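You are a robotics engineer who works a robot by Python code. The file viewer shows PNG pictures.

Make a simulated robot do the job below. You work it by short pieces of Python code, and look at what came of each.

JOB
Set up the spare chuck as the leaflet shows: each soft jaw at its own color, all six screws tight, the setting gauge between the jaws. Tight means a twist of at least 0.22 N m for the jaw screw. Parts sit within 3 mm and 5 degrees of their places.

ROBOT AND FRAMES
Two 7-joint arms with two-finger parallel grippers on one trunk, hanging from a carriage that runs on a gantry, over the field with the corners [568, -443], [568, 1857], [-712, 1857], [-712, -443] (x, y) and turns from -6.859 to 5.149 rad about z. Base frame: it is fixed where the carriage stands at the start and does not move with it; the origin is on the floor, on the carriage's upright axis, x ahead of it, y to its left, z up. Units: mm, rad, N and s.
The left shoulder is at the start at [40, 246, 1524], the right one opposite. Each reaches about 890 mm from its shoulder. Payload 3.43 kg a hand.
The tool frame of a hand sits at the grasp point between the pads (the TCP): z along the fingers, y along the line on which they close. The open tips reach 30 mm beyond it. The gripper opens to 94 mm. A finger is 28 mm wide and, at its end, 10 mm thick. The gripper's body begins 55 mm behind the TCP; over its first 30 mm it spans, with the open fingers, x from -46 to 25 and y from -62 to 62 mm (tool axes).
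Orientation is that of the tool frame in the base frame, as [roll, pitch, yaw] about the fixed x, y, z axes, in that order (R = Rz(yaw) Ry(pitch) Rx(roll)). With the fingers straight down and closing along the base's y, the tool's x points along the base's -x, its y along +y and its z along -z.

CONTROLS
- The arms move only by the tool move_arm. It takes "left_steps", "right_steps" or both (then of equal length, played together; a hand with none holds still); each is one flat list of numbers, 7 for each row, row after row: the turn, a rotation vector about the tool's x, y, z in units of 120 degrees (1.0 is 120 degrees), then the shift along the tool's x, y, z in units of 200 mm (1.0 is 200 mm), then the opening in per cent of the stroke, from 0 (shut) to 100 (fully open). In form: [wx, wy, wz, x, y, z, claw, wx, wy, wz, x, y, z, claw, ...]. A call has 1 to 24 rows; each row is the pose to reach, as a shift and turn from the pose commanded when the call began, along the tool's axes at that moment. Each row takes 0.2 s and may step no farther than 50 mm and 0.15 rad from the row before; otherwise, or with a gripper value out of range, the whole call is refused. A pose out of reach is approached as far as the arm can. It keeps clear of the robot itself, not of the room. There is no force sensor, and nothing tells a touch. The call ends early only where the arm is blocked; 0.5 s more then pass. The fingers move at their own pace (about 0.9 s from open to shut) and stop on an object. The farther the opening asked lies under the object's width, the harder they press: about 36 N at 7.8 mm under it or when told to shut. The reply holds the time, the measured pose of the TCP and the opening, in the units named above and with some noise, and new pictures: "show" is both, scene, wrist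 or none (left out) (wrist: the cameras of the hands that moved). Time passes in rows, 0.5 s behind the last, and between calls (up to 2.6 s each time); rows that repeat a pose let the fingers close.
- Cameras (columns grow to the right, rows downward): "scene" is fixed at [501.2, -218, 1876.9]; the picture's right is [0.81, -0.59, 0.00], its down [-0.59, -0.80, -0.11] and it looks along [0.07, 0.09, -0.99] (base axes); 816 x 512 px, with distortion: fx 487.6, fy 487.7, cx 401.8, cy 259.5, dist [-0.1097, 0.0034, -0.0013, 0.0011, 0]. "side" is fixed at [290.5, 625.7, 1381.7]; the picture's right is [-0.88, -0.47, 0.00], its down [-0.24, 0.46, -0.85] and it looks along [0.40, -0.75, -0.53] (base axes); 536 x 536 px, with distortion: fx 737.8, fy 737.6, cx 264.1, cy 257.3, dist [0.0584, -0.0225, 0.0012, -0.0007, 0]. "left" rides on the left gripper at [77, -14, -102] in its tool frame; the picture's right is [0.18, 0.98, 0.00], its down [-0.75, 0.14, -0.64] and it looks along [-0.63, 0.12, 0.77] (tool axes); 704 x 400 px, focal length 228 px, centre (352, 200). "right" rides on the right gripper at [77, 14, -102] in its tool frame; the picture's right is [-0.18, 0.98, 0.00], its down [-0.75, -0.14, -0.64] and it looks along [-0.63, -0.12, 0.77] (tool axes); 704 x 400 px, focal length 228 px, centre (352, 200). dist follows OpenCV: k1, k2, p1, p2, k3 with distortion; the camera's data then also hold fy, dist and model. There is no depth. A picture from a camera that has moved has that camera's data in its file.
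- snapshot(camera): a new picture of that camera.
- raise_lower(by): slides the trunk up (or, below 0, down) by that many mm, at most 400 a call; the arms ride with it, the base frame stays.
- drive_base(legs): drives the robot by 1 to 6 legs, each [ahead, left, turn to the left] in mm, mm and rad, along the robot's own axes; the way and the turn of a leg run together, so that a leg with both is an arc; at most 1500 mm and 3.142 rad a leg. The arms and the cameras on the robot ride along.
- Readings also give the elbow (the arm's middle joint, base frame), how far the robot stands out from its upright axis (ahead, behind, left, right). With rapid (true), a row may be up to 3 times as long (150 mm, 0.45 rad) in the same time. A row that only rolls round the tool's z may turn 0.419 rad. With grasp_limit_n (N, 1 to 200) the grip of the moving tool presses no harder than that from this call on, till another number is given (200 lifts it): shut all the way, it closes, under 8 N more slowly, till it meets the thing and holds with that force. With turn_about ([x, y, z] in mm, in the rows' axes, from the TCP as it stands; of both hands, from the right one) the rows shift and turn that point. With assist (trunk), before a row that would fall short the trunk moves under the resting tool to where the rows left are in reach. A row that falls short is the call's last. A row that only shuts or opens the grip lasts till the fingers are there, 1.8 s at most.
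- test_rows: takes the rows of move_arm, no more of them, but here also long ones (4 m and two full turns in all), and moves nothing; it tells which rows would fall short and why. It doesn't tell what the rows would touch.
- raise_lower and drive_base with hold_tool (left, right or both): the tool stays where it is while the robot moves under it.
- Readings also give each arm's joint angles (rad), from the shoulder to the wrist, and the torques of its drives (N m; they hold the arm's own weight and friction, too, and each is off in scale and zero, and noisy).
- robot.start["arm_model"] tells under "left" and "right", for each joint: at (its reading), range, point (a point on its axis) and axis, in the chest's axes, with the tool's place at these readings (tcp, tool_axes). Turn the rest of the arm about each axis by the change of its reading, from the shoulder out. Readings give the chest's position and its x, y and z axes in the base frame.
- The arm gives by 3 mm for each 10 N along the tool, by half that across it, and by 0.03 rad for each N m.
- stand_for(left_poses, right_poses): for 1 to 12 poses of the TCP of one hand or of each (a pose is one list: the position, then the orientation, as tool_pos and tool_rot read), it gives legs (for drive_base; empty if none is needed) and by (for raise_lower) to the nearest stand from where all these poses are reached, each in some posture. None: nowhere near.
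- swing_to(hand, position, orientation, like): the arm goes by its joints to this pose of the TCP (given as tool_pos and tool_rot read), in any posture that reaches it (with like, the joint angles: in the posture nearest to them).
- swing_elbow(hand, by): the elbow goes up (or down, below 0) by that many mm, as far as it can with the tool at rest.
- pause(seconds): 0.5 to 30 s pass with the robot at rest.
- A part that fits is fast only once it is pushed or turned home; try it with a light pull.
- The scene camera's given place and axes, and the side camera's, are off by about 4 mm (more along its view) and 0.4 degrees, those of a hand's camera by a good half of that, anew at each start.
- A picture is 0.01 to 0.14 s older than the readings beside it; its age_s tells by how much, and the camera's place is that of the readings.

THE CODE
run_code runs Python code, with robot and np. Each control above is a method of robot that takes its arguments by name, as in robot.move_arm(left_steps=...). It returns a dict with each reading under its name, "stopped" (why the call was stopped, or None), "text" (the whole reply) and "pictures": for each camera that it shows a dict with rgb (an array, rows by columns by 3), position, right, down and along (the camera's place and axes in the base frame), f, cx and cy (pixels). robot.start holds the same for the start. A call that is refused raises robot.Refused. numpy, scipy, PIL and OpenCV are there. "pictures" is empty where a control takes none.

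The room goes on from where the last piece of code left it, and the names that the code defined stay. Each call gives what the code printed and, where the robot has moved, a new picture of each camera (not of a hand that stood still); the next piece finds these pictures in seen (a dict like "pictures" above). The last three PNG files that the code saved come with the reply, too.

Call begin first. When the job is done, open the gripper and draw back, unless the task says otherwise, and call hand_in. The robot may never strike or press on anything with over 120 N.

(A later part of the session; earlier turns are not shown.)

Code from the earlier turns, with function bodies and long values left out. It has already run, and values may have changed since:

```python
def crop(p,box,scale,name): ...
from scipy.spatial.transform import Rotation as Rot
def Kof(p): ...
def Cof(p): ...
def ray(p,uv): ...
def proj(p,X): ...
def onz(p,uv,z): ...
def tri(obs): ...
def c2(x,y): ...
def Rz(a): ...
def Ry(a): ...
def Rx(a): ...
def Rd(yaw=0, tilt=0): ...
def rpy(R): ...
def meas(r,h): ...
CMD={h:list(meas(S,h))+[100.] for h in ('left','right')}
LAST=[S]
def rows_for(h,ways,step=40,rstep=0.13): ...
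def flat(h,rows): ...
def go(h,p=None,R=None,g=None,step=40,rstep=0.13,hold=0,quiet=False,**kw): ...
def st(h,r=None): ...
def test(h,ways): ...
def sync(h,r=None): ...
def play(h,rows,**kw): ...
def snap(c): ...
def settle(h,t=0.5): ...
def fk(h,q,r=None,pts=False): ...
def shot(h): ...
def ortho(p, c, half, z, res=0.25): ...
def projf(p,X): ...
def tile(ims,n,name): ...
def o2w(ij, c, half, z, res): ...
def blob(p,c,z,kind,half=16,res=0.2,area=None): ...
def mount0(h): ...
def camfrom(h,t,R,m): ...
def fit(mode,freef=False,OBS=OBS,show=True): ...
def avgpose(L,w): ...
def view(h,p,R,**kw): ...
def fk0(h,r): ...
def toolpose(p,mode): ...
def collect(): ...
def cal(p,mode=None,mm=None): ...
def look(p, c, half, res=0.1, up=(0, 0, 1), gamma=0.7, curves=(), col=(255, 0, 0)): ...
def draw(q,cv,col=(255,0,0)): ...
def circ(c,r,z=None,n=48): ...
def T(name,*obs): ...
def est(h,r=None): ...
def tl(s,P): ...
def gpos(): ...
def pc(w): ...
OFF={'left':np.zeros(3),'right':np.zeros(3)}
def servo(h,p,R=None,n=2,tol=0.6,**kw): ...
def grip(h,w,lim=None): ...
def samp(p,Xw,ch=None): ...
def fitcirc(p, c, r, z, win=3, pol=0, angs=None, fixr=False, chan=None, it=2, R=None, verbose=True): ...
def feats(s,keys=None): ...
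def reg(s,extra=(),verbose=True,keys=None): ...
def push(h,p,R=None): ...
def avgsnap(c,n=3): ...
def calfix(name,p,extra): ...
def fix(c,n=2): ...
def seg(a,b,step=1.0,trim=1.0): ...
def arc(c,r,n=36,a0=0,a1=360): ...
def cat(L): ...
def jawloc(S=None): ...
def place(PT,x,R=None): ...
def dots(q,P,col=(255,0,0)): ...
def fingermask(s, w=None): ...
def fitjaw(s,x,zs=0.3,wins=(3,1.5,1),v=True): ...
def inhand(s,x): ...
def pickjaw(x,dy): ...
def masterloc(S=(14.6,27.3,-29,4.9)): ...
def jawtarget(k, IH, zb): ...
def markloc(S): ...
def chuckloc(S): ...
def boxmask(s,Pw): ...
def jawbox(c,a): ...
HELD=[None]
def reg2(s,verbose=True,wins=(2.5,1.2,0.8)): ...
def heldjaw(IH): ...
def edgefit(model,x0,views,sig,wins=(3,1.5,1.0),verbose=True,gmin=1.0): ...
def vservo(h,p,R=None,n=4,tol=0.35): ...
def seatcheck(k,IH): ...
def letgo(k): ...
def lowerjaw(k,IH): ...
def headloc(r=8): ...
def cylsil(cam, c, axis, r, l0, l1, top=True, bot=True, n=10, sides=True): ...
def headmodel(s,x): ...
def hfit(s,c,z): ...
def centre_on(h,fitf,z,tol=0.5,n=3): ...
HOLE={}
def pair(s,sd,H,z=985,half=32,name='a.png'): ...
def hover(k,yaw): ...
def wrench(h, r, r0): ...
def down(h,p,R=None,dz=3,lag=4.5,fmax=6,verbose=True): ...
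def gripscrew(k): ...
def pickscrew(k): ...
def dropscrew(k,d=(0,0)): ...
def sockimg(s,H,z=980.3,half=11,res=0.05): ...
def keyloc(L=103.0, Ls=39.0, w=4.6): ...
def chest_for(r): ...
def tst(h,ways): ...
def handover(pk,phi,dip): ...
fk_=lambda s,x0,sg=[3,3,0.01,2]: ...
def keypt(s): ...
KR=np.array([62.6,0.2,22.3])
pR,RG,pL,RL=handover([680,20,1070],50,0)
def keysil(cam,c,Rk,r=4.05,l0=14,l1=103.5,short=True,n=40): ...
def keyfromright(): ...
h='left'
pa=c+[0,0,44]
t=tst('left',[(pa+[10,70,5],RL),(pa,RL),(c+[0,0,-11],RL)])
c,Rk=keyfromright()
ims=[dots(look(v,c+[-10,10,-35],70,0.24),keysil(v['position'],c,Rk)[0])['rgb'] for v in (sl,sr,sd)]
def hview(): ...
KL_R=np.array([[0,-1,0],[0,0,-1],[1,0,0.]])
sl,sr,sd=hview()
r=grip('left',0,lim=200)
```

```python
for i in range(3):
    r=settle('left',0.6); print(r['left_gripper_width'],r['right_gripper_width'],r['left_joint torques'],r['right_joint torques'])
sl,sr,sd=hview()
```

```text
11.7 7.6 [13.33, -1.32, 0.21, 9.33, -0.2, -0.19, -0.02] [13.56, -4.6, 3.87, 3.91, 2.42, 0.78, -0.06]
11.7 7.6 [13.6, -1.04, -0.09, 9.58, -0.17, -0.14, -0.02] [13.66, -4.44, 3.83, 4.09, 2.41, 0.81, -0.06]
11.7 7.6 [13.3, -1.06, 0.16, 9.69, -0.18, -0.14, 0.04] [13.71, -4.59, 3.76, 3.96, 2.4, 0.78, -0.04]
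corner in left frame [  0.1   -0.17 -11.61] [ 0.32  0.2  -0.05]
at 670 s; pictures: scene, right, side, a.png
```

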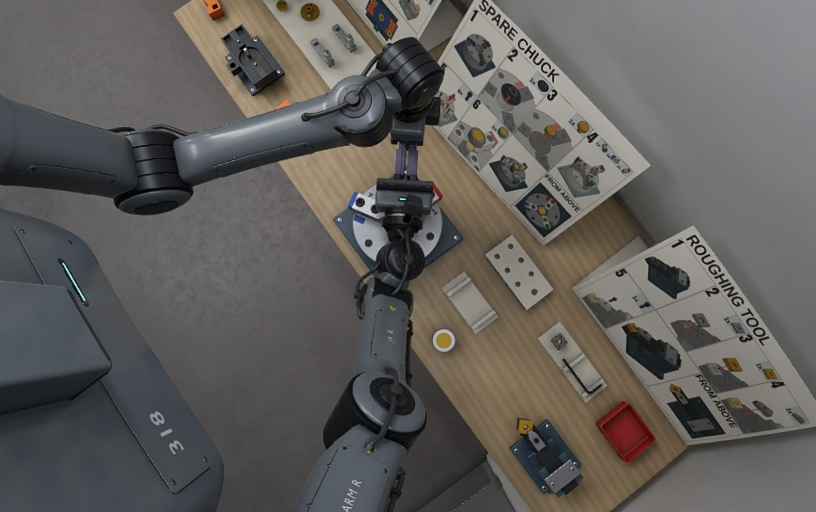

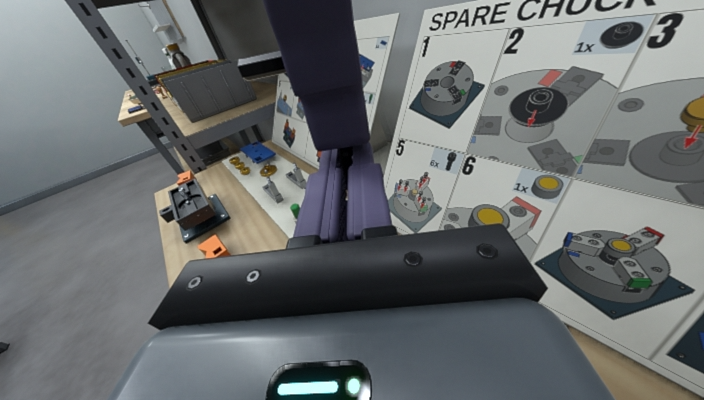

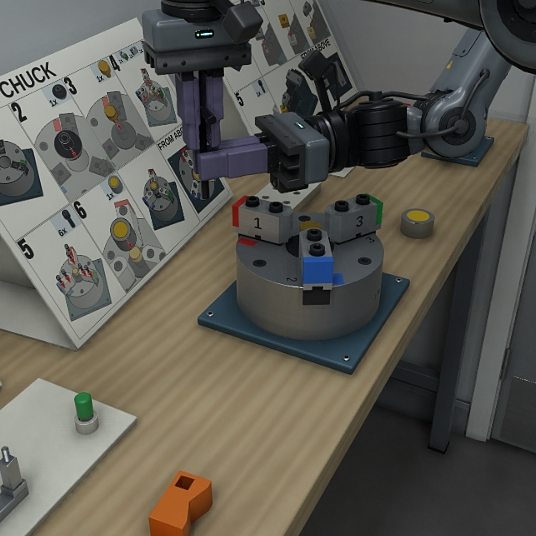

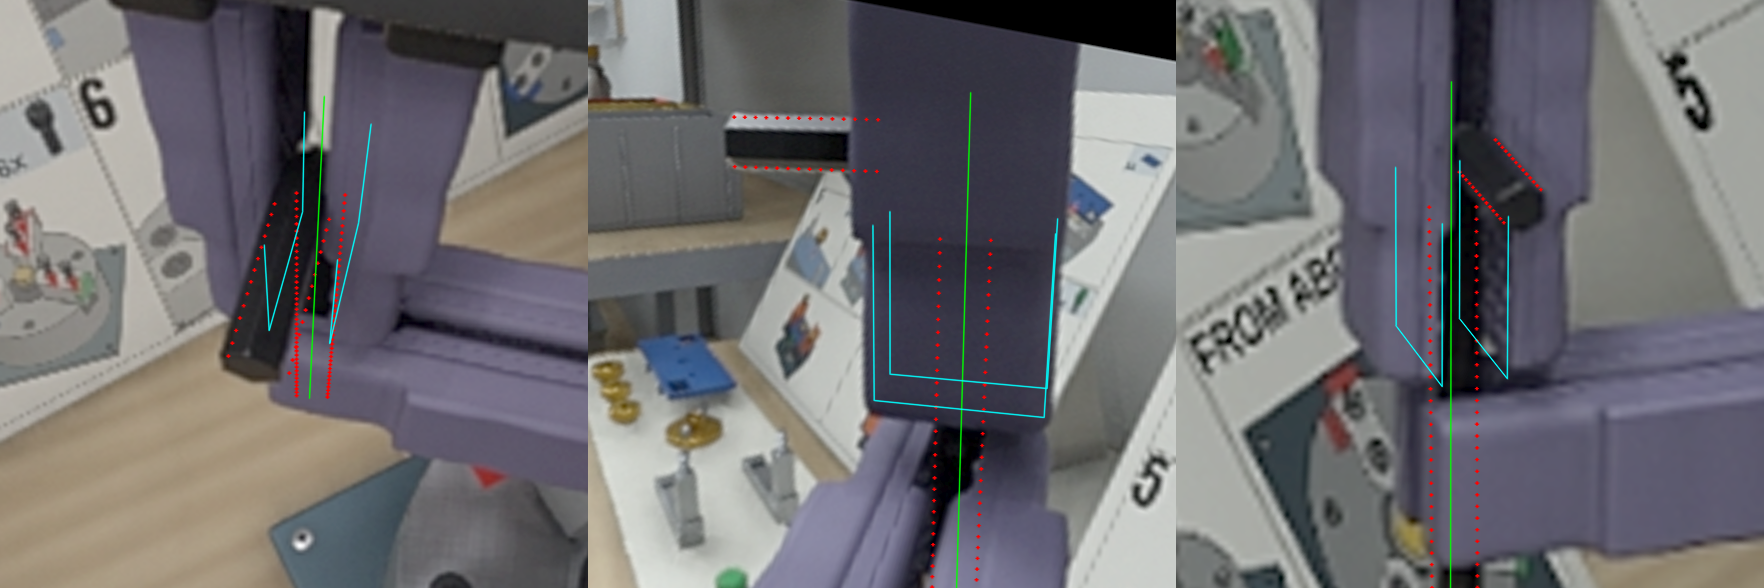

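```python
r0=LAST[0]; pL0=CMD['left'][0].copy(); RL0=CMD['left'][1].copy()
for d,a in ((2,0),(4,0),(0,0),(0,2),(0,-2),(0,0)):
    r=go('left',pL0+[0,0,d],Rz(a)@RL0,quiet=True)
    print(d,a,r['left_gripper_width'],est('left')[0]-est('left',r0)[0],est('right')[0]-est('right',r0)[0],'FL',wrench('left',r,r0),'FR',wrench('right',r,r0))
sl=cal(shot('left')); sl['rgb']=np.mean([snap('left')['rgb'] for i in range(4)],0).astype(np.uint8); sd=fix('side',4)
tile([look(v,tl(sl,[5,0,-5]),42,0.1,gamma=0.5)['rgb'] for v in (sl,sd)],2,'a.png')
```

```text
2 0 11.7 [-0.75  0.18  1.17] [0.45 0.86 0.96] FL [ 3.29 -0.39 -3.9  -0.04  0.48  0.04] FR [-0.46 -0.3   2.59  0.06 -0.05 -0.02]
4 0 11.7 [0.53 0.34 2.49] [0.36 1.16 2.63] FL [ 3.11  0.89 -6.65 -0.16  0.4  -0.02] FR [-0.72 -1.75  7.26 -0.09  0.11  0.02]
0 0 11.7 [-0.29 -0.43  0.34] [ 0.36 -0.56 -0.11] FL [-2.03  2.75  2.35 -0.21 -0.1  -0.05] FR [ 1.61 -0.85 -0.84  0.01  0.06  0.02]
0 2 11.7 [-0.58 -0.5   0.31] [ 0.28 -0.16  0.31] FL [-0.17  2.03  0.44 -0.19  0.03 -0.11] FR [ 0.22 -1.29 -0.86  0.08 -0.02 -0.13]
0 -2 11.7 [ 0.1  -0.98  0.71] [-0.08  0.09 -0.58] FL [-0.88  0.17  2.69  0.2  -0.04  0.14] FR [ 0.95 -0.24 -1.28 -0.02  0.07 -0.02]
0 0 11.7 [-0.28 -0.39  0.64] [-0.17  0.17 -0.17] FL [ 0.65  1.2  -0.12 -0.35 -0.02 -0.07] FR [ 0.14 -0.16 -2.01  0.12 -0.08  0.01]
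at 674 s; pictures: scene, right, side, a.png
```

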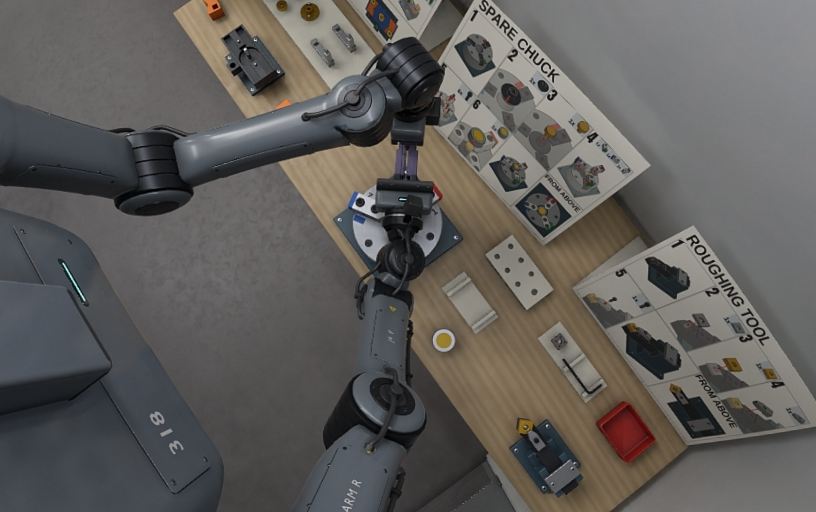

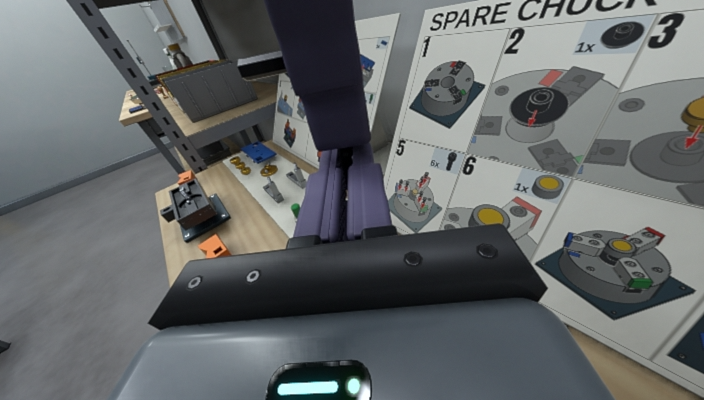

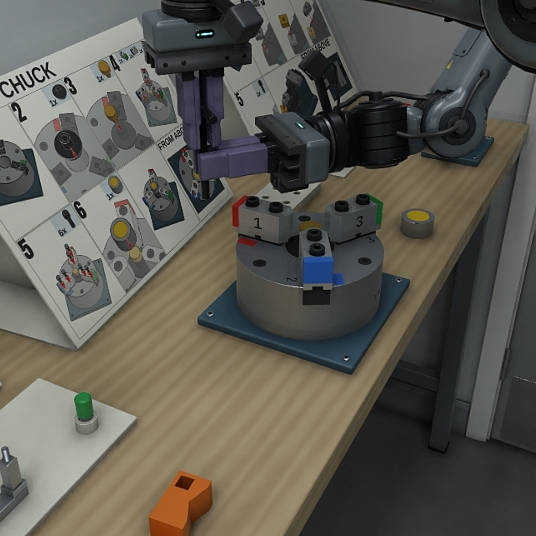

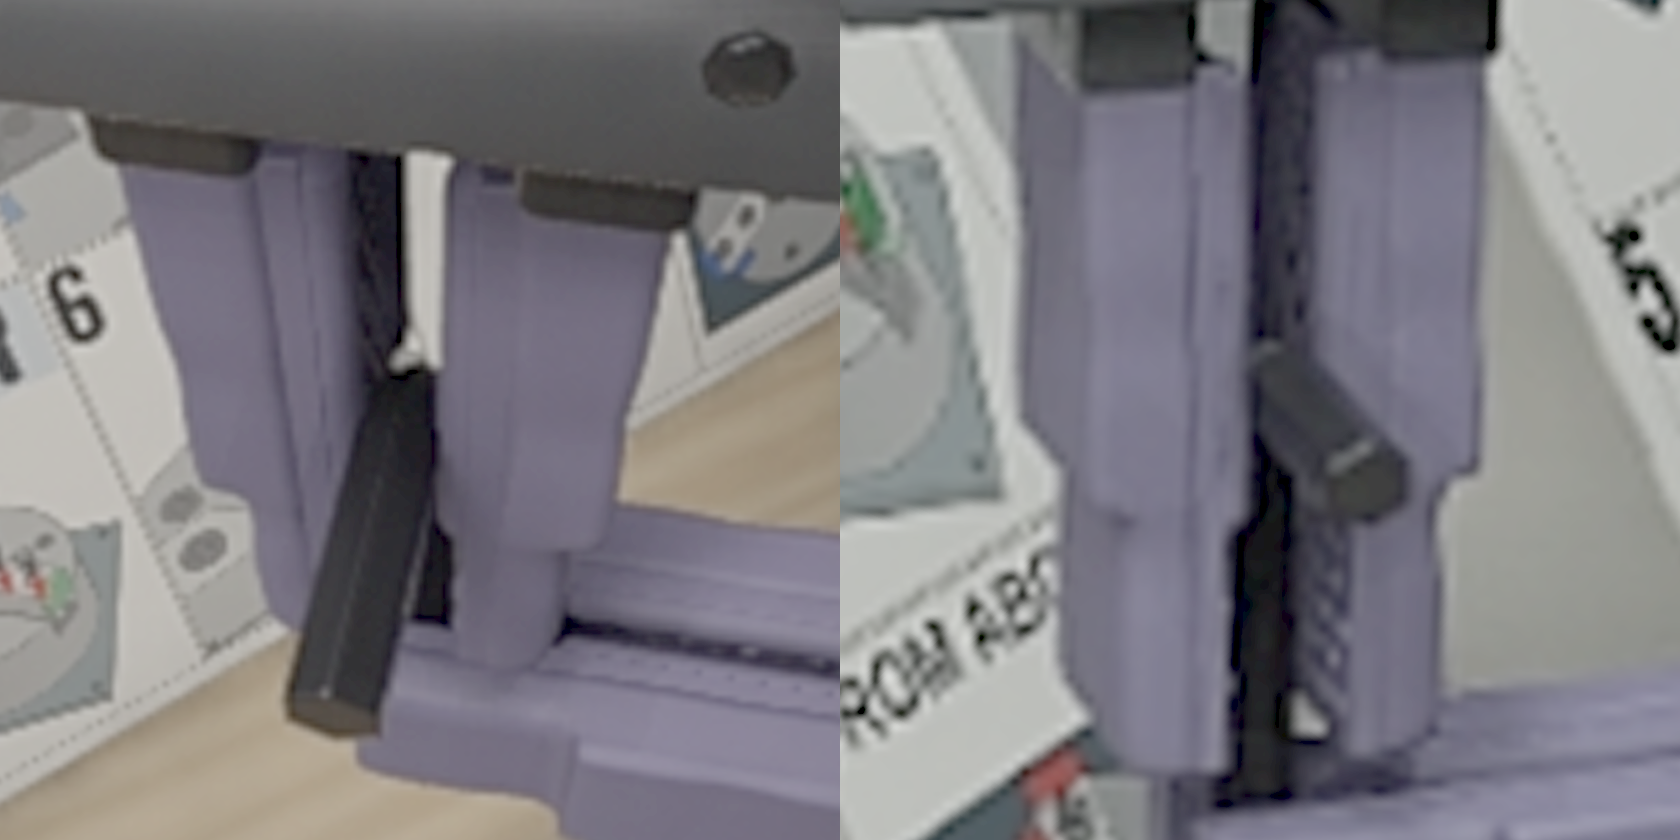

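```python
HO=dict(left=(CMD['left'][0].copy(),CMD['left'][1].copy()),right=(CMD['right'][0].copy(),CMD['right'][1].copy()))
grip('right',24)
go('left',pL0+[0,0,24],step=8)
r=grip('right',0,lim=200); r=settle('left'); print(r['right_gripper_width']); assert 6.5<r['right_gripper_width']<8.5
sr=cal(shot('right')); sd=fix('side',2)
grip('left',26)
assert down('left',pL0-OFF['left'],dz=6)
KR=KR+[24,0,0]
sl,sr,sd=hview()
```

```text
width 23.8
left t 676.2 pos [ 681.4   22.  1135.6] err [-0.45 -0.75  1.02] rerr(deg) [-0.14 -0.03  0.2 ] w 11.7 q [ 0.16  0.01 -0.38  1.61  0.39 -1.77 -0.7 ]
width 7.8
7.8
width 26.4
down at [ 682.46   23.2  1111.85] err [ 0.38 -0.07  0.59] F [0.36 1.04 0.48]
corner in left frame [  0.31   0.07 -34.42] [-0.    0.11  0.02]
at 683 s; pictures: scene, right, left, side, a.png
```

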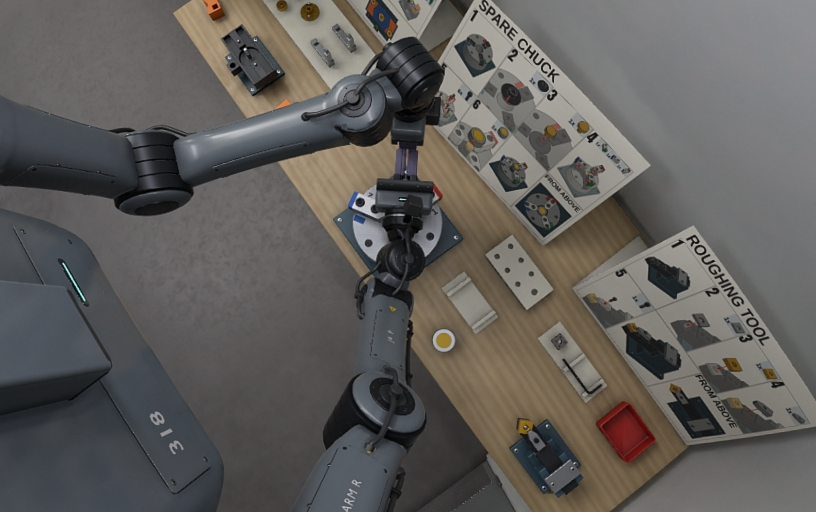

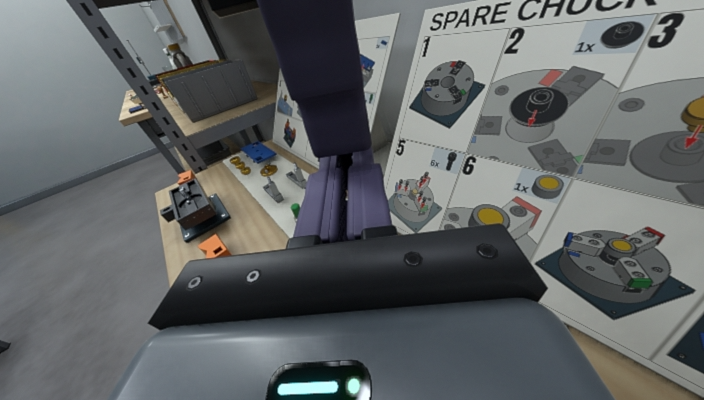

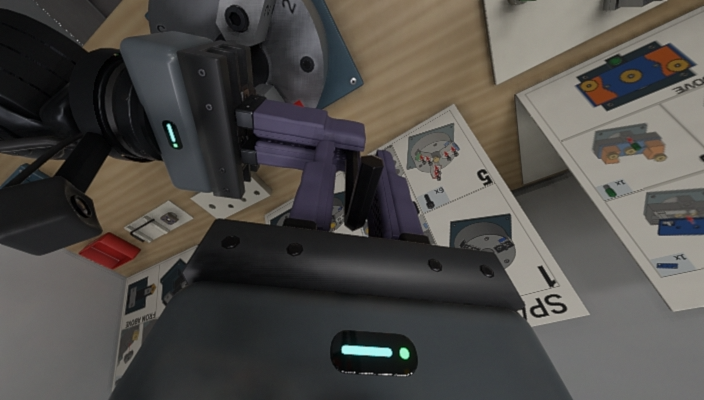

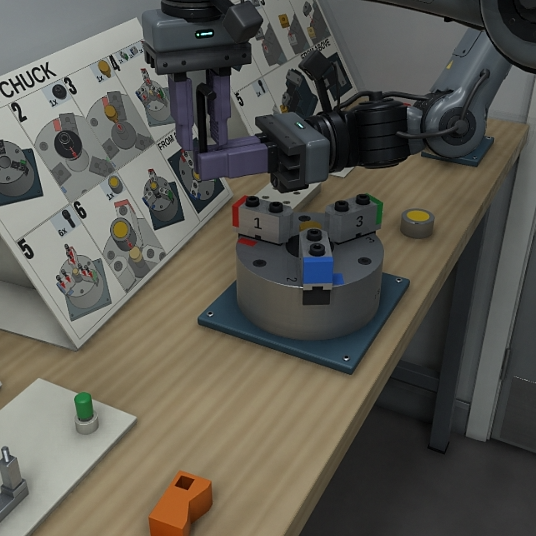

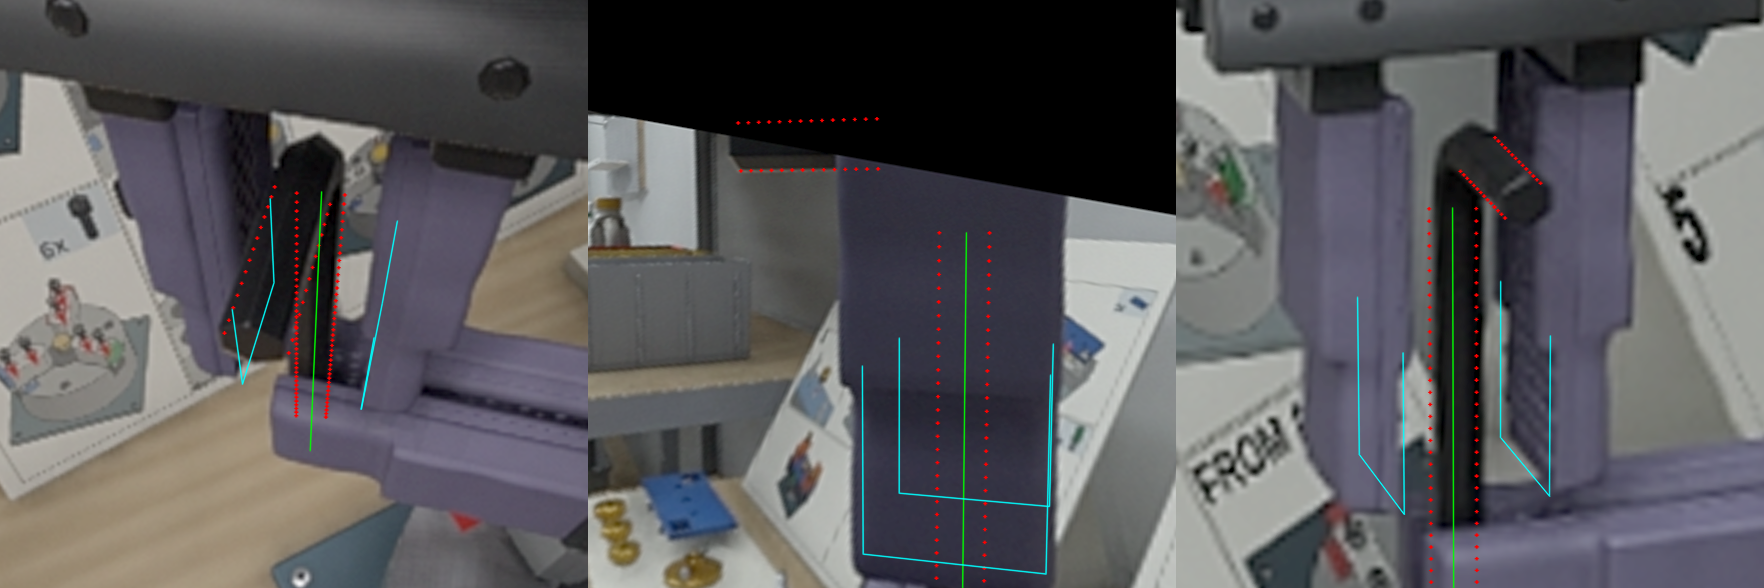

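```python
r=grip('left',0,lim=200); r=settle('left'); assert 10.5<r['left_gripper_width']<12.5
grip('right',40)
go('right',CMD['right'][0]-RG[:,2]*55+[0,0,0],step=20)
go('left',pL0+[0,0,15],quiet=True)
sl=cal(shot('left')); sr=cal(shot('right')); sd=fix('side',2)
KL=np.array([0.2,0.3,-34.4])
ims=[]
for v in (sl,sr,sd):
    c=tl(sl,KL); q=dots(look(v,c+[0,0,-70],45,0.15),keysil(v['position'],c,sl['R']@KL_R)[0]); ims.append(q['rgb'])
tile(ims,3,'a.png')
```

```text
width 11.3
width 39.8
right t 687.1 pos [ 631.4  -34.8 1058.3] err [-1.75  1.42  0.3 ] rerr(deg) [-0.08  0.06  0.1 ] w 39.8 q [ 0.5   0.1  -2.06  0.77  1.07  0.15 -1.98]
at 689 s; pictures: scene, right, left, side, a.png
```

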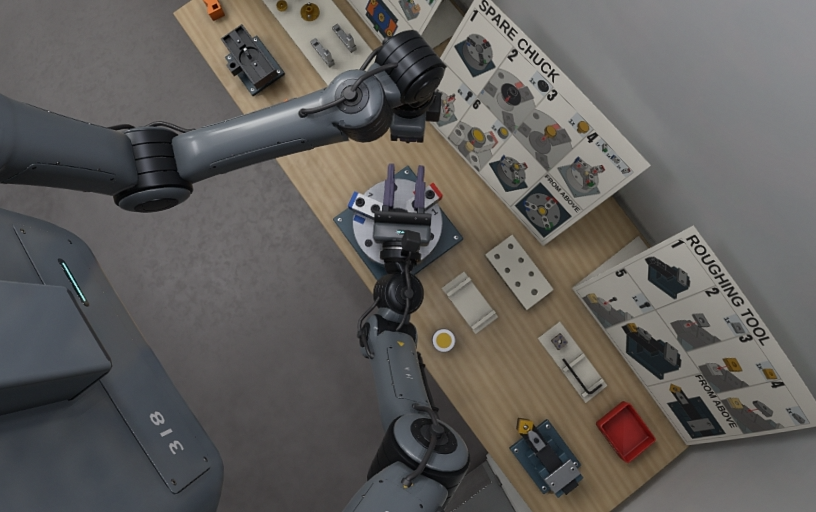

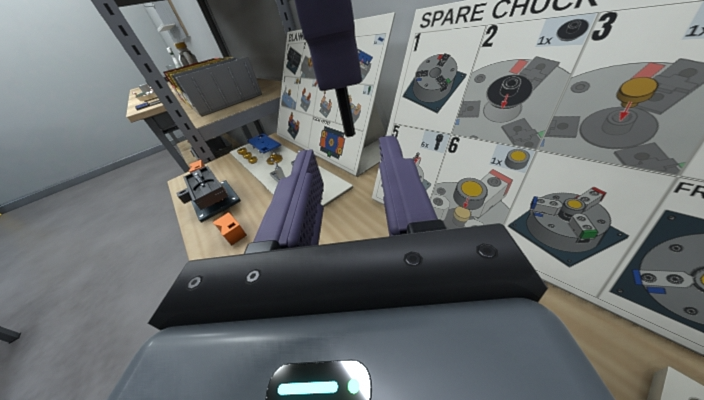

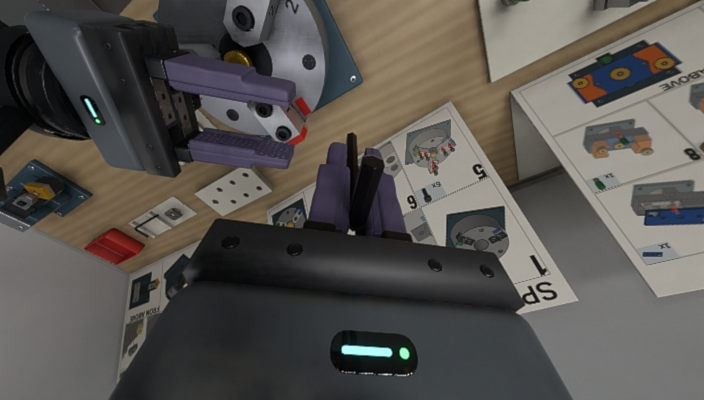

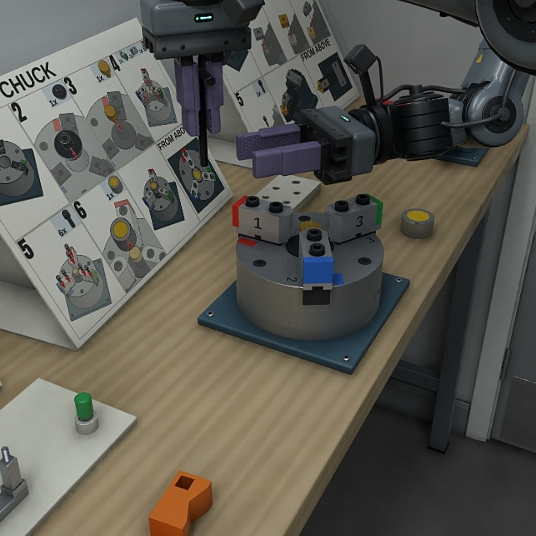

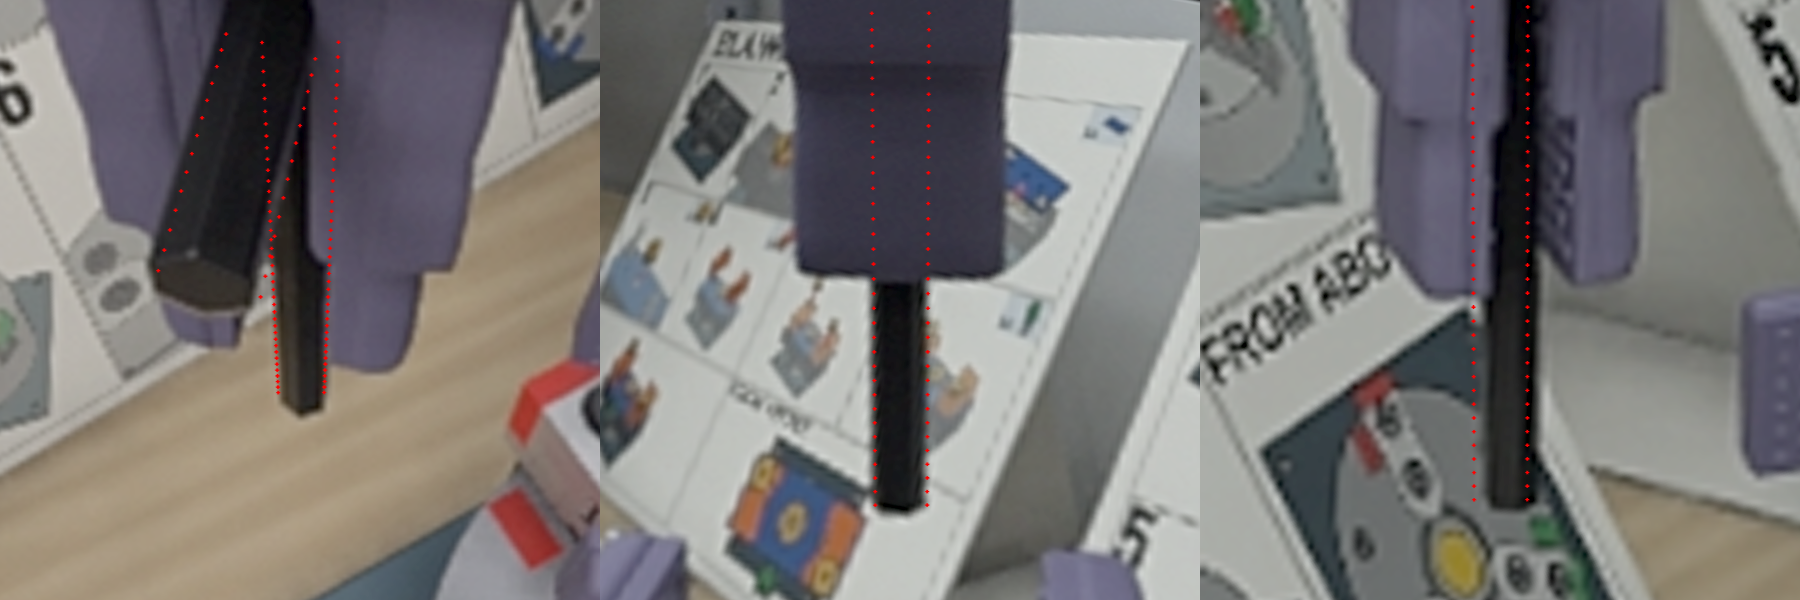

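```python
KREFL=sl
t=tst('right',[([600,-120,1100],RG),([570,-330,1110],Rd(240,-75))]); print(t); assert 'every row' in t
go('right',[600,-120,1100],RG,quiet=True); go('right',[570,-330,1110],Rd(240,-75))
h='left'
TIP=np.array([0.3,0.3,69.3])
HELD[0]=None
def keymask(s):
    s=fingermask(s)
    s['mask']|=boxmask(s,tl(s,[[a,b,c] for a in (-5,5) for b in (-5,5) for c in (-30,70)]))|boxmask(s,tl(s,[[a,b,c] for a in (0,41) for b in (-5,5) for c in (-39,-29)])); return s
_fm=fingermask
KEYIN=[True]
def fingermask(s,w=None):
    s=_fm(s,w)
    if KEYIN[0] and s['cam']=='left':
        s['mask']|=boxmask(s,tl(s,[[a,b,c] for a in (-5,5) for b in (-5,5) for c in (-30,70)]))|boxmask(s,tl(s,[[a,b,c] for a in (0,41) for b in (-5,5) for c in (-39,-29)]))
    return s
def tcp_for(k,ztip,yaw,d=(0,0)):
    R=Rd(yaw); return np.r_[HOLE[k][:2]+d,ztip]-R@TIP,R
k='red_o'
p,R=tcp_for(k,1005,0); go(h,p,R,quiet=True)
def turn_to(yaw0,yaw1,pf,rstep=0.3):
    n=max(1,int(np.ceil(abs(np.radians(yaw1-yaw0))/rstep)))
    rows=[]
    for i in range(1,n+1):
        y=yaw0+(yaw1-yaw0)*i/n; p,R=pf(y,i/n); rows.append((p+OFF[h],R,CMD[h][2]))
    return play(h,rows)
p,R=tcp_for(k,984,7); s=vservo(h,p,R,tol=0.3)
def kview(s,k,name='a.png',z=980.3):
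    sd=fix('side',2); H=np.r_[HOLE[k][:2],z]
    ax=np.array([[H[0],H[1],z-10],[H[0],H[1],z+40]])
    tile([look(v,H+[0,0,4],20,0.055,gamma=0.5,curves=[ax,circ(H,7.9)])['rgb'] for v in (sd,s)],2,name)
kview(s,k)
```

```text
every row is in reach
right t 691.4 pos [ 567.6 -330.1 1111. ] err [-2.4 -0.1  1. ] rerr(deg) [-0.16 -0.05 -0.2 ] w 39.8 q [ 0.77  1.   -2.17  1.57  0.78  0.44 -2.18]
 vis 157 err [-0.32 -0.23  0.41] rot [-0.12 -0.07  0.01]
 vis 157 err [-0.27 -0.21 -0.66] rot [-0.08 -0.02  0.06]
at 696 s; pictures: scene, right, left, side, a.png
```

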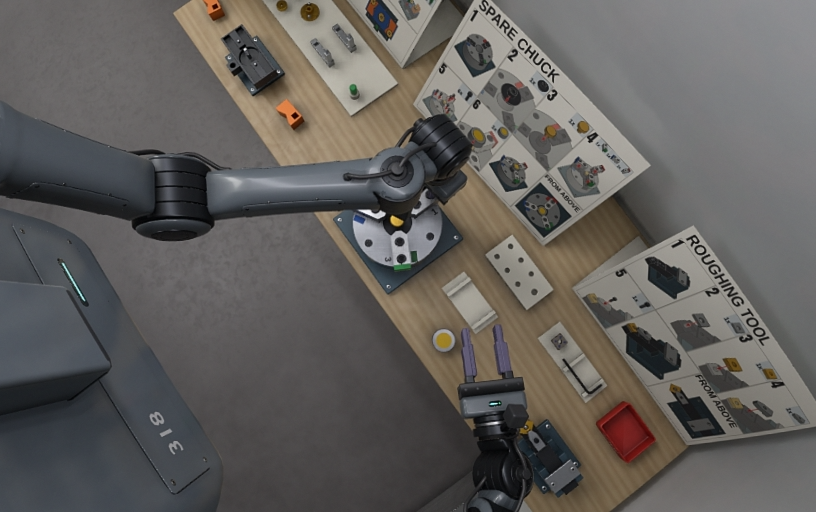

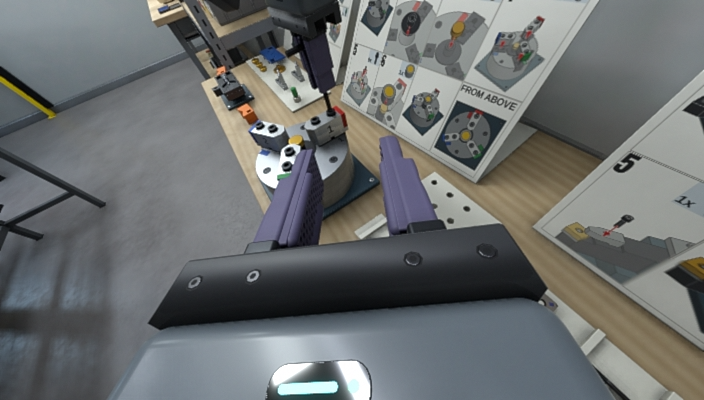

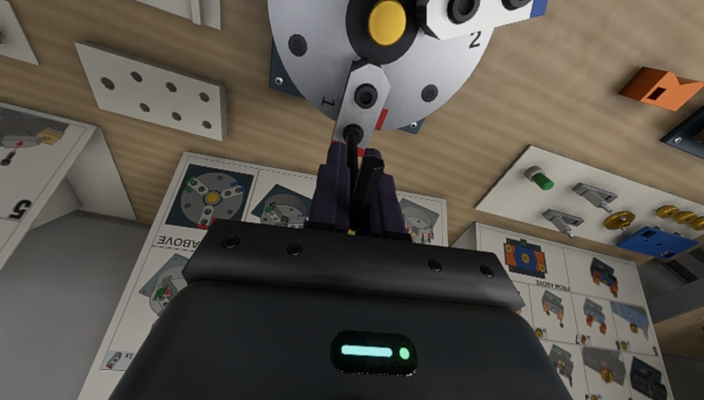

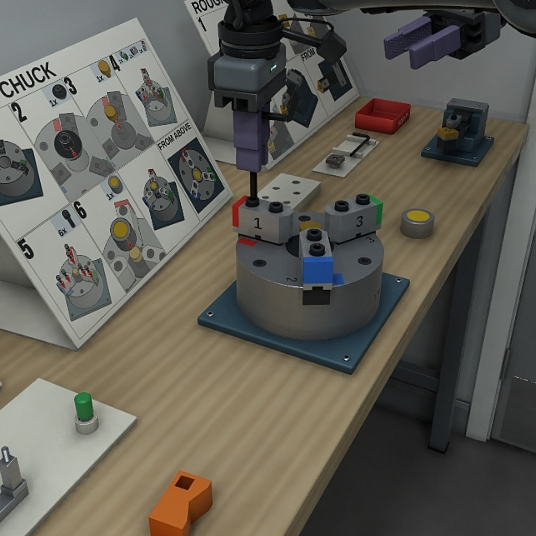

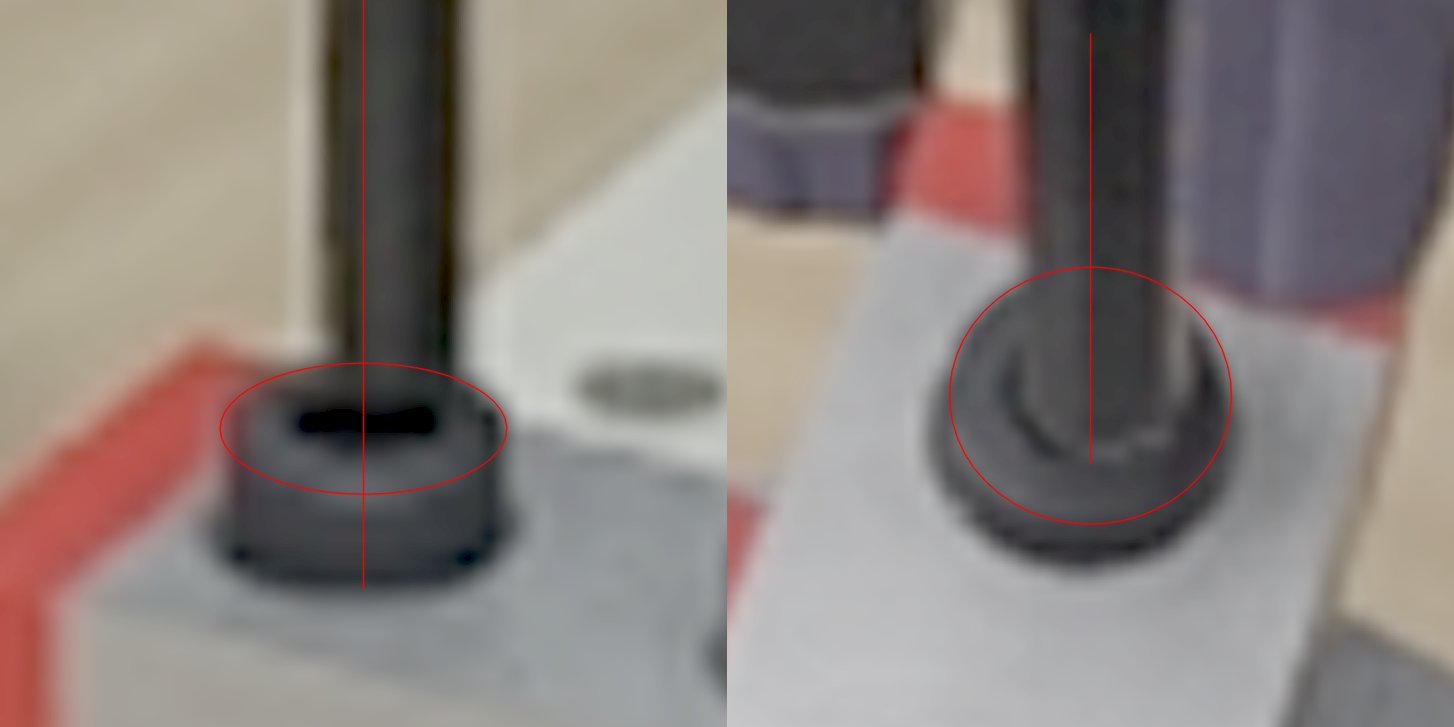

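```python
KC=[]
y0=7
for y in (113,23,-67,-157):
    turn_to(y0,y,lambda yy,f:tcp_for('red_i',995,yy)); y0=y
    s=reg2(cal(shot(h)),verbose=False); sd=fix('side',3); sr=cal(snap('right')|{'cam':'right'}); KC.append((s,sd,sr))
def keyax(s,v,x,l0=38,l1=66):
    a=np.array([x[2]*np.pi/180,x[3]*np.pi/180,1]); c=tl(s,[x[0],x[1],69.3]); a=s['R']@a/np.linalg.norm(a)
    return cylsil(v['position'],c,a,x[4],l0-69.3,l1-69.3,top=False,bot=False,n=20)
ims=[]
for s,sd,sr in KC:
    x=edgefit(lambda x:keyax(s,sd,x),[0.8,0,0,0,3.8],[sd],[3,3,.01,.01,.5],wins=(3,1.5),verbose=False)
    c=tl(s,[x[0],x[1],69.3]); rt=np.cross(c-sd['position'],[0,0,1]); rt/=np.linalg.norm(rt)
    n=s['R'].T@rt; print('dir',n,'offset',(n[:2]@x[:2]).round(2),'r',x[4].round(2),edgefit.inl)
    ims.append(dots(look(sd,c+[0,0,18],30,0.14,gamma=0.6),keyax(s,sd,x)[0])['rgb'])
for s,sd,sr in KC:
    s2={a:b for a,b in s.items() if a!='mask'}
    x=edgefit(lambda x:keyax(s,s2,x,52,68),[1.2,0,0,0,3.8],[s2],[.01,3,.01,.01,.5],wins=(2,1.2),verbose=False); print(x,edgefit.inl)
    ims.append(dots(look(s2,tl(s,[0,0,60]),18,0.084,gamma=0.6),keyax(s,s2,x,52,68)[0])['rgb'])
tile(ims,4,'a.png')
```

```text
Traceback (most recent call last):
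  File "code88", line 5, in <module>
    turn_to(y0,y,lambda yy,f:tcp_for('red_i',995,yy)); y0=y
    ~~~~~~~^^^^^^^^^^^^^^^^^^^^^^^^^^^^^^^^^^^^^^^^^^
  File "code87", line 27, in turn_to
    return play(h,rows)
  File "code4", line 8, in play
    r=robot.move_arm(**{h+'_steps':flat(h,ch)},**kw); LAST[0]=r
Refused: row 1 steps farther than a row can; nothing moved
at 696 s; pictures: scene, side
```

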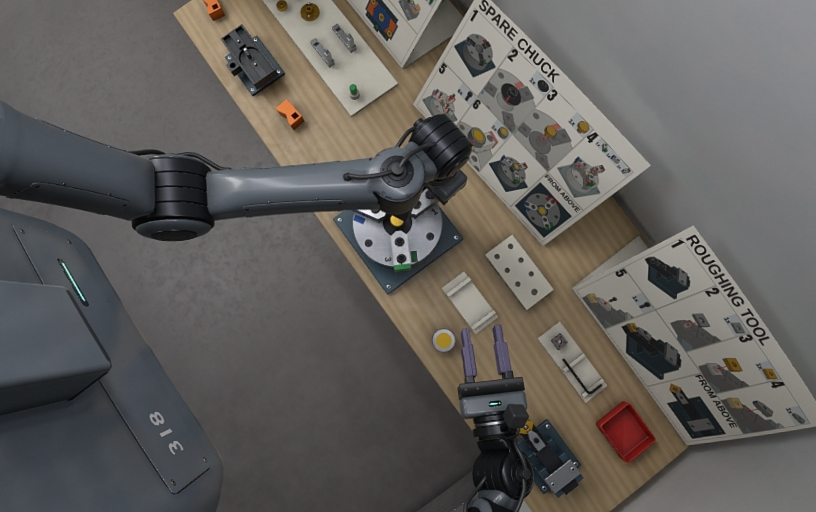

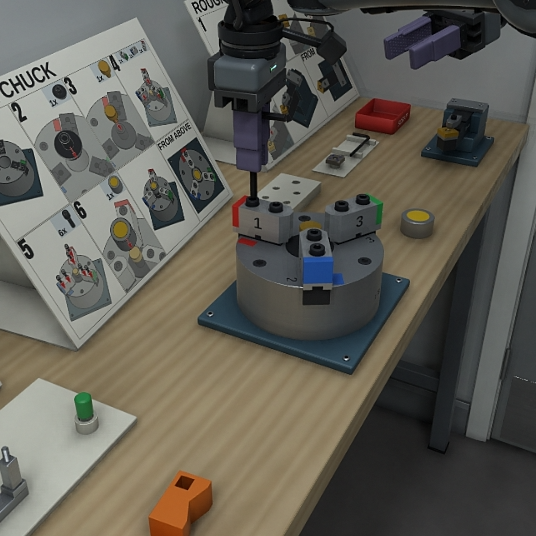

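```python
YAW=[7.]
def turn_to(yaw1,pf,rstep=0.145):
    yaw0=YAW[0]; n=max(1,int(np.ceil(abs(np.radians(yaw1-yaw0))/rstep)))
    rows=[]
    for i in range(1,n+1):
        y=yaw0+(yaw1-yaw0)*i/n; p,R=pf(y); rows.append((p+OFF[h],R,CMD[h][2],y))
    for i in range(0,n,20):
        ch=rows[i:i+20]; r=play(h,[x[:3] for x in ch]); YAW[0]=ch[-1][3]
    return r
p,R=tcp_for('red_o',995,7); go(h,p+OFF[h],R,quiet=True)
p,R=tcp_for('red_i',995,7); go(h,p+OFF[h],R,quiet=True)
KC=[]
for y in (113,23,-67,-157):
    turn_to(y,lambda yy:tcp_for('red_i',995,yy))
    s=reg2(cal(shot(h)),verbose=False); sd=fix('side',3); KC.append((s,sd))
def keyax(s,v,x,l0=38,l1=66):
    a=np.array([x[2]*np.pi/180,x[3]*np.pi/180,1]); c=tl(s,[x[0],x[1],69.3]); a=s['R']@a/np.linalg.norm(a)
    return cylsil(v['position'],c,a,x[4],l0-69.3,l1-69.3,top=False,bot=False,n=20)
ims=[]
for s,sd in KC:
    x=edgefit(lambda x:keyax(s,sd,x),[0.8,0,0,0,3.8],[sd],[3,3,.01,.01,.5],wins=(3,1.5),verbose=False)
    c=tl(s,[x[0],x[1],69.3]); rt=np.cross(c-sd['position'],[0,0,1]); rt/=np.linalg.norm(rt)
    n=s['R'].T@rt; print('dir',n,'offset',(n[:2]@x[:2]).round(2),'r',x[4].round(2),edgefit.inl)
    ims.append(dots(look(sd,c+[0,0,18],30,0.14,gamma=0.6),keyax(s,sd,x)[0])['rgb'])
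for s,sd in KC:
    s2={a:b for a,b in s.items() if a!='mask'}
    x=edgefit(lambda x:keyax(s,s2,x,52,68),[1.2,0,0,0,3.8],[s2],[.01,3,.01,.01,.5],wins=(2,1.2),verbose=False); print(x,edgefit.inl)
    ims.append(dots(look(s2,tl(s,[0,0,60]),18,0.084,gamma=0.6),keyax(s,s2,x,52,68)[0])['rgb'])
tile(ims,4,'a.png')
```

```text
dir [0.07 1.   0.  ] offset -0.4 r 3.89 40
dir [ 1.   -0.07  0.  ] offset 1.44 r 4.38 40
dir [-0.07 -1.    0.  ] offset 0.67 r 4.0 40
dir [-1.    0.06  0.  ] offset -1.2 r 4.15 40
[ 1.2  -0.3   0.    0.    3.68] 37
[ 1.2 -0.1  0.   0.   3.7] 40
[ 1.2  -0.12 -0.   -0.    3.93] 39
[ 1.2  -0.12 -0.   -0.    3.87] 33
at 710 s; pictures: scene, left, side, a.png
```

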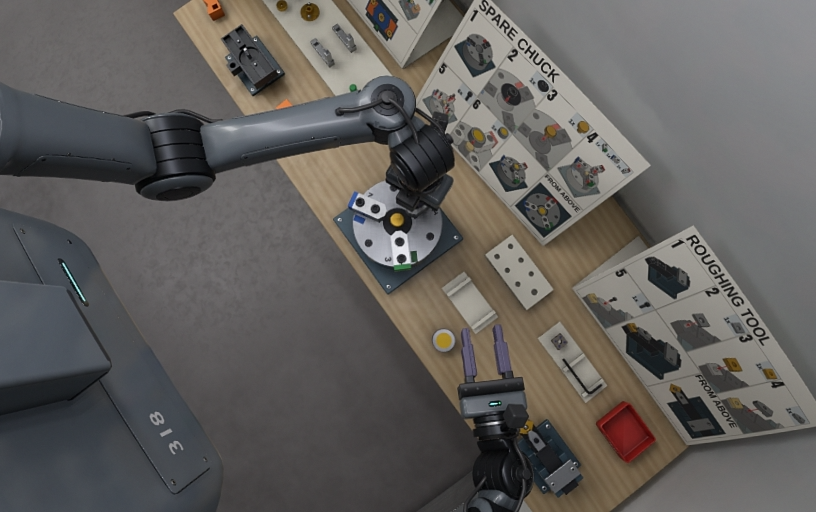

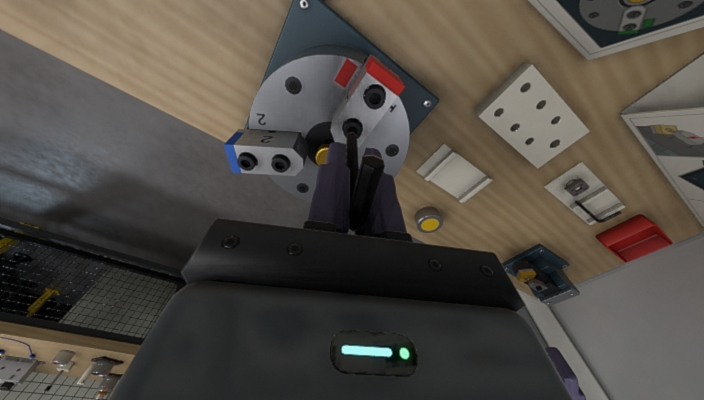

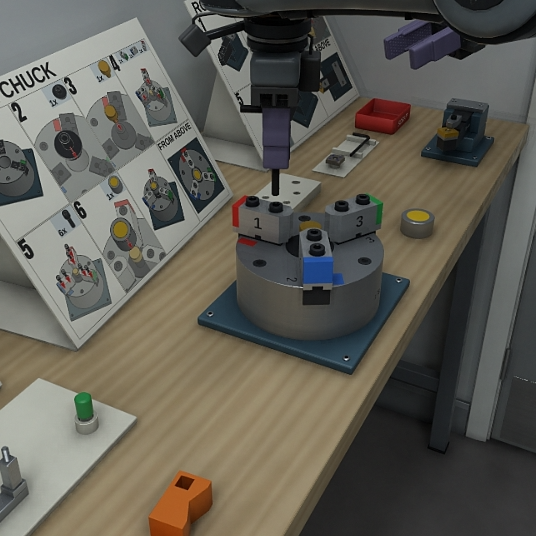

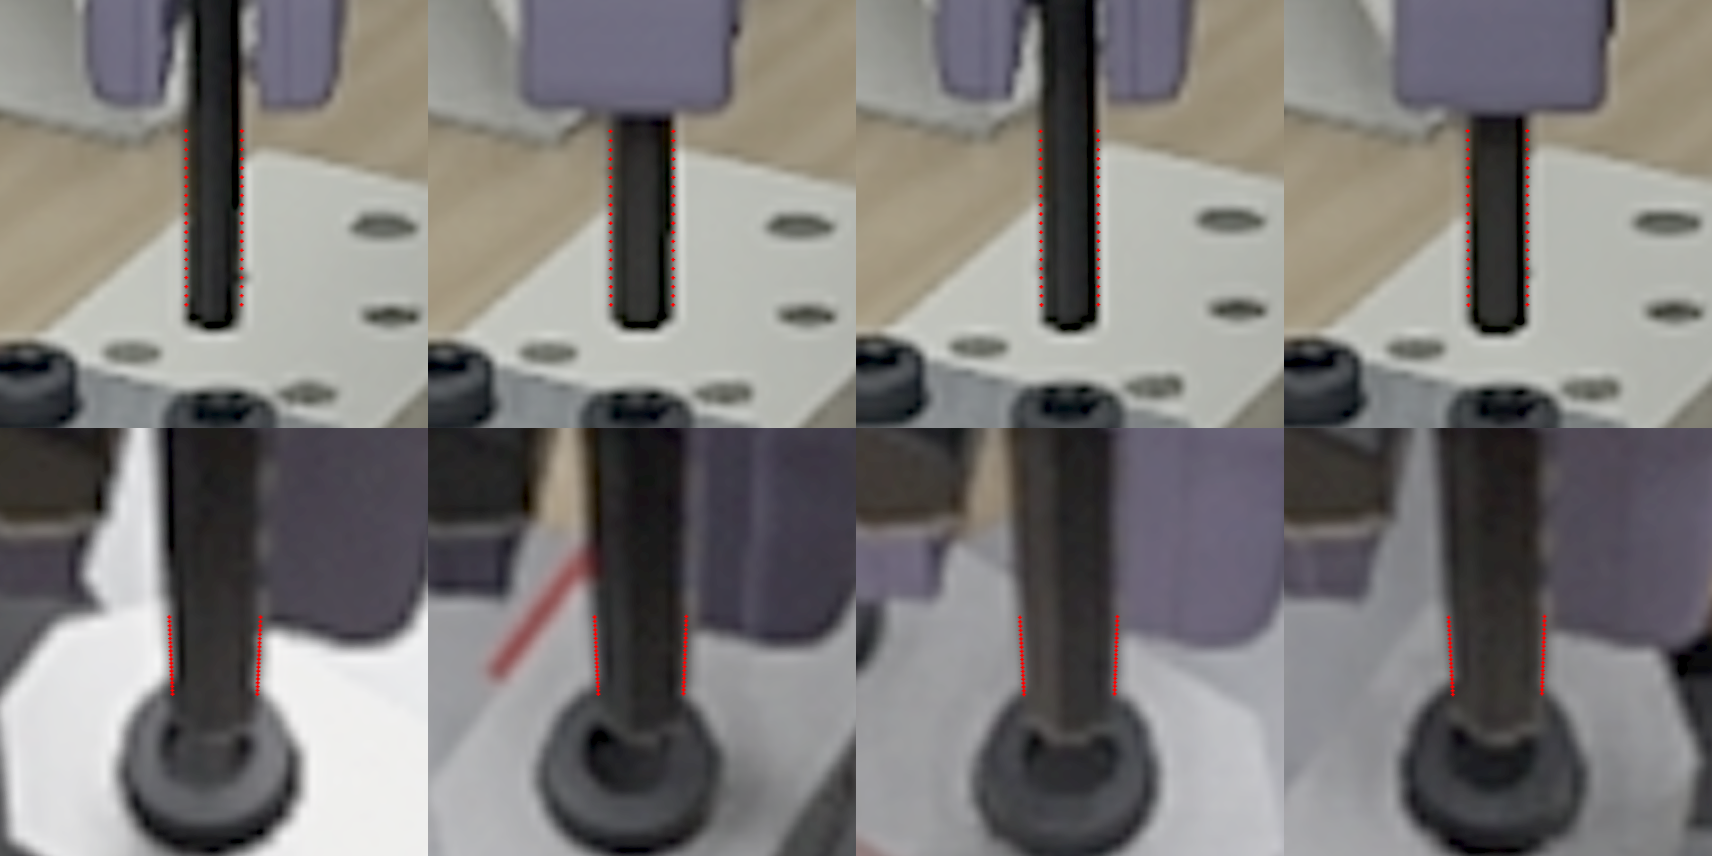

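```python
TIP=np.array([1.25,-0.4,69.3])
import inspect
print(CMD[h],OFF[h],YAW)
r=robot.snapshot(camera='left')
print(r['text'])
```

```text
[array([ 637.88,  -63.29, 1063.33]), array([[ 0.92,  0.39,  0.  ],
       [ 0.39, -0.92,  0.  ],
       [ 0.  ,  0.  , -1.  ]]), 0.0] [ 0.   -0.36 -0.97] [-157.0]
taken
at 710 s; pictures: none, as the robot has not moved
```

```python
p,R=tcp_for('red_i',985,-148)
turn_to(-148,lambda y:tcp_for('red_i',994,y))
s=vservo(h,p,R)
kview(s,'red_i')
print(s['t']+s['R']@TIP, LAST[0]['text'])
```

```text
vis 209 err [-0.24 -0.67 -1.07] rot [-0.14 -0.02 -0.23]
 vis 207 err [ 0.12 -0.14 -0.44] rot [-0.15 -0.03 -0.23]
[638.43 -63.42 984.55] t: 712.5
left_tool_pos: [637.1, -63.6, 1054.9]
left_tool_rot: [3.139, 0.002, 0.554]
left_gripper_width: 11.3
left_joint angles: [0.253, -0.002, -0.419, 1.286, -1.086, -1.456, -1.094]
left_joint torques: [13.89, -2.63, 1.36, 9.16, -0.18, -0.17, -0.02]
left_elbow: [373.2, 123.1, 1301.6]
right_tool_pos: [567.6, -330.2, 1111.0]
right_tool_rot: [3.132, -1.308, 1.056]
right_gripper_width: 39.8
right_joint angles: [0.768, 1.005, -2.169, 1.574, 0.784, 0.436, -2.18]
right_joint torques: [11.33, 5.82, 4.85, 4.98, 1.87, 0.97, -0.07]
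right_elbow: [387.9, -629.8, 1464.1]
trunk travel left (down, up): [-773.0, 8.0]
robot x, y, heading: [220.2, -110.6, -0.004]
stands out: [502.0, 94.0, 310.0, 597.0]
chest position: [218.9, -111.3, 1619.7]
chest axes: [[1.0, -0.0022, 0.0], [0.0022, 1.0, 0.0], [0.0, 0.0, 1.0]]
at 712 s; pictures: scene, left, side, a.png
```

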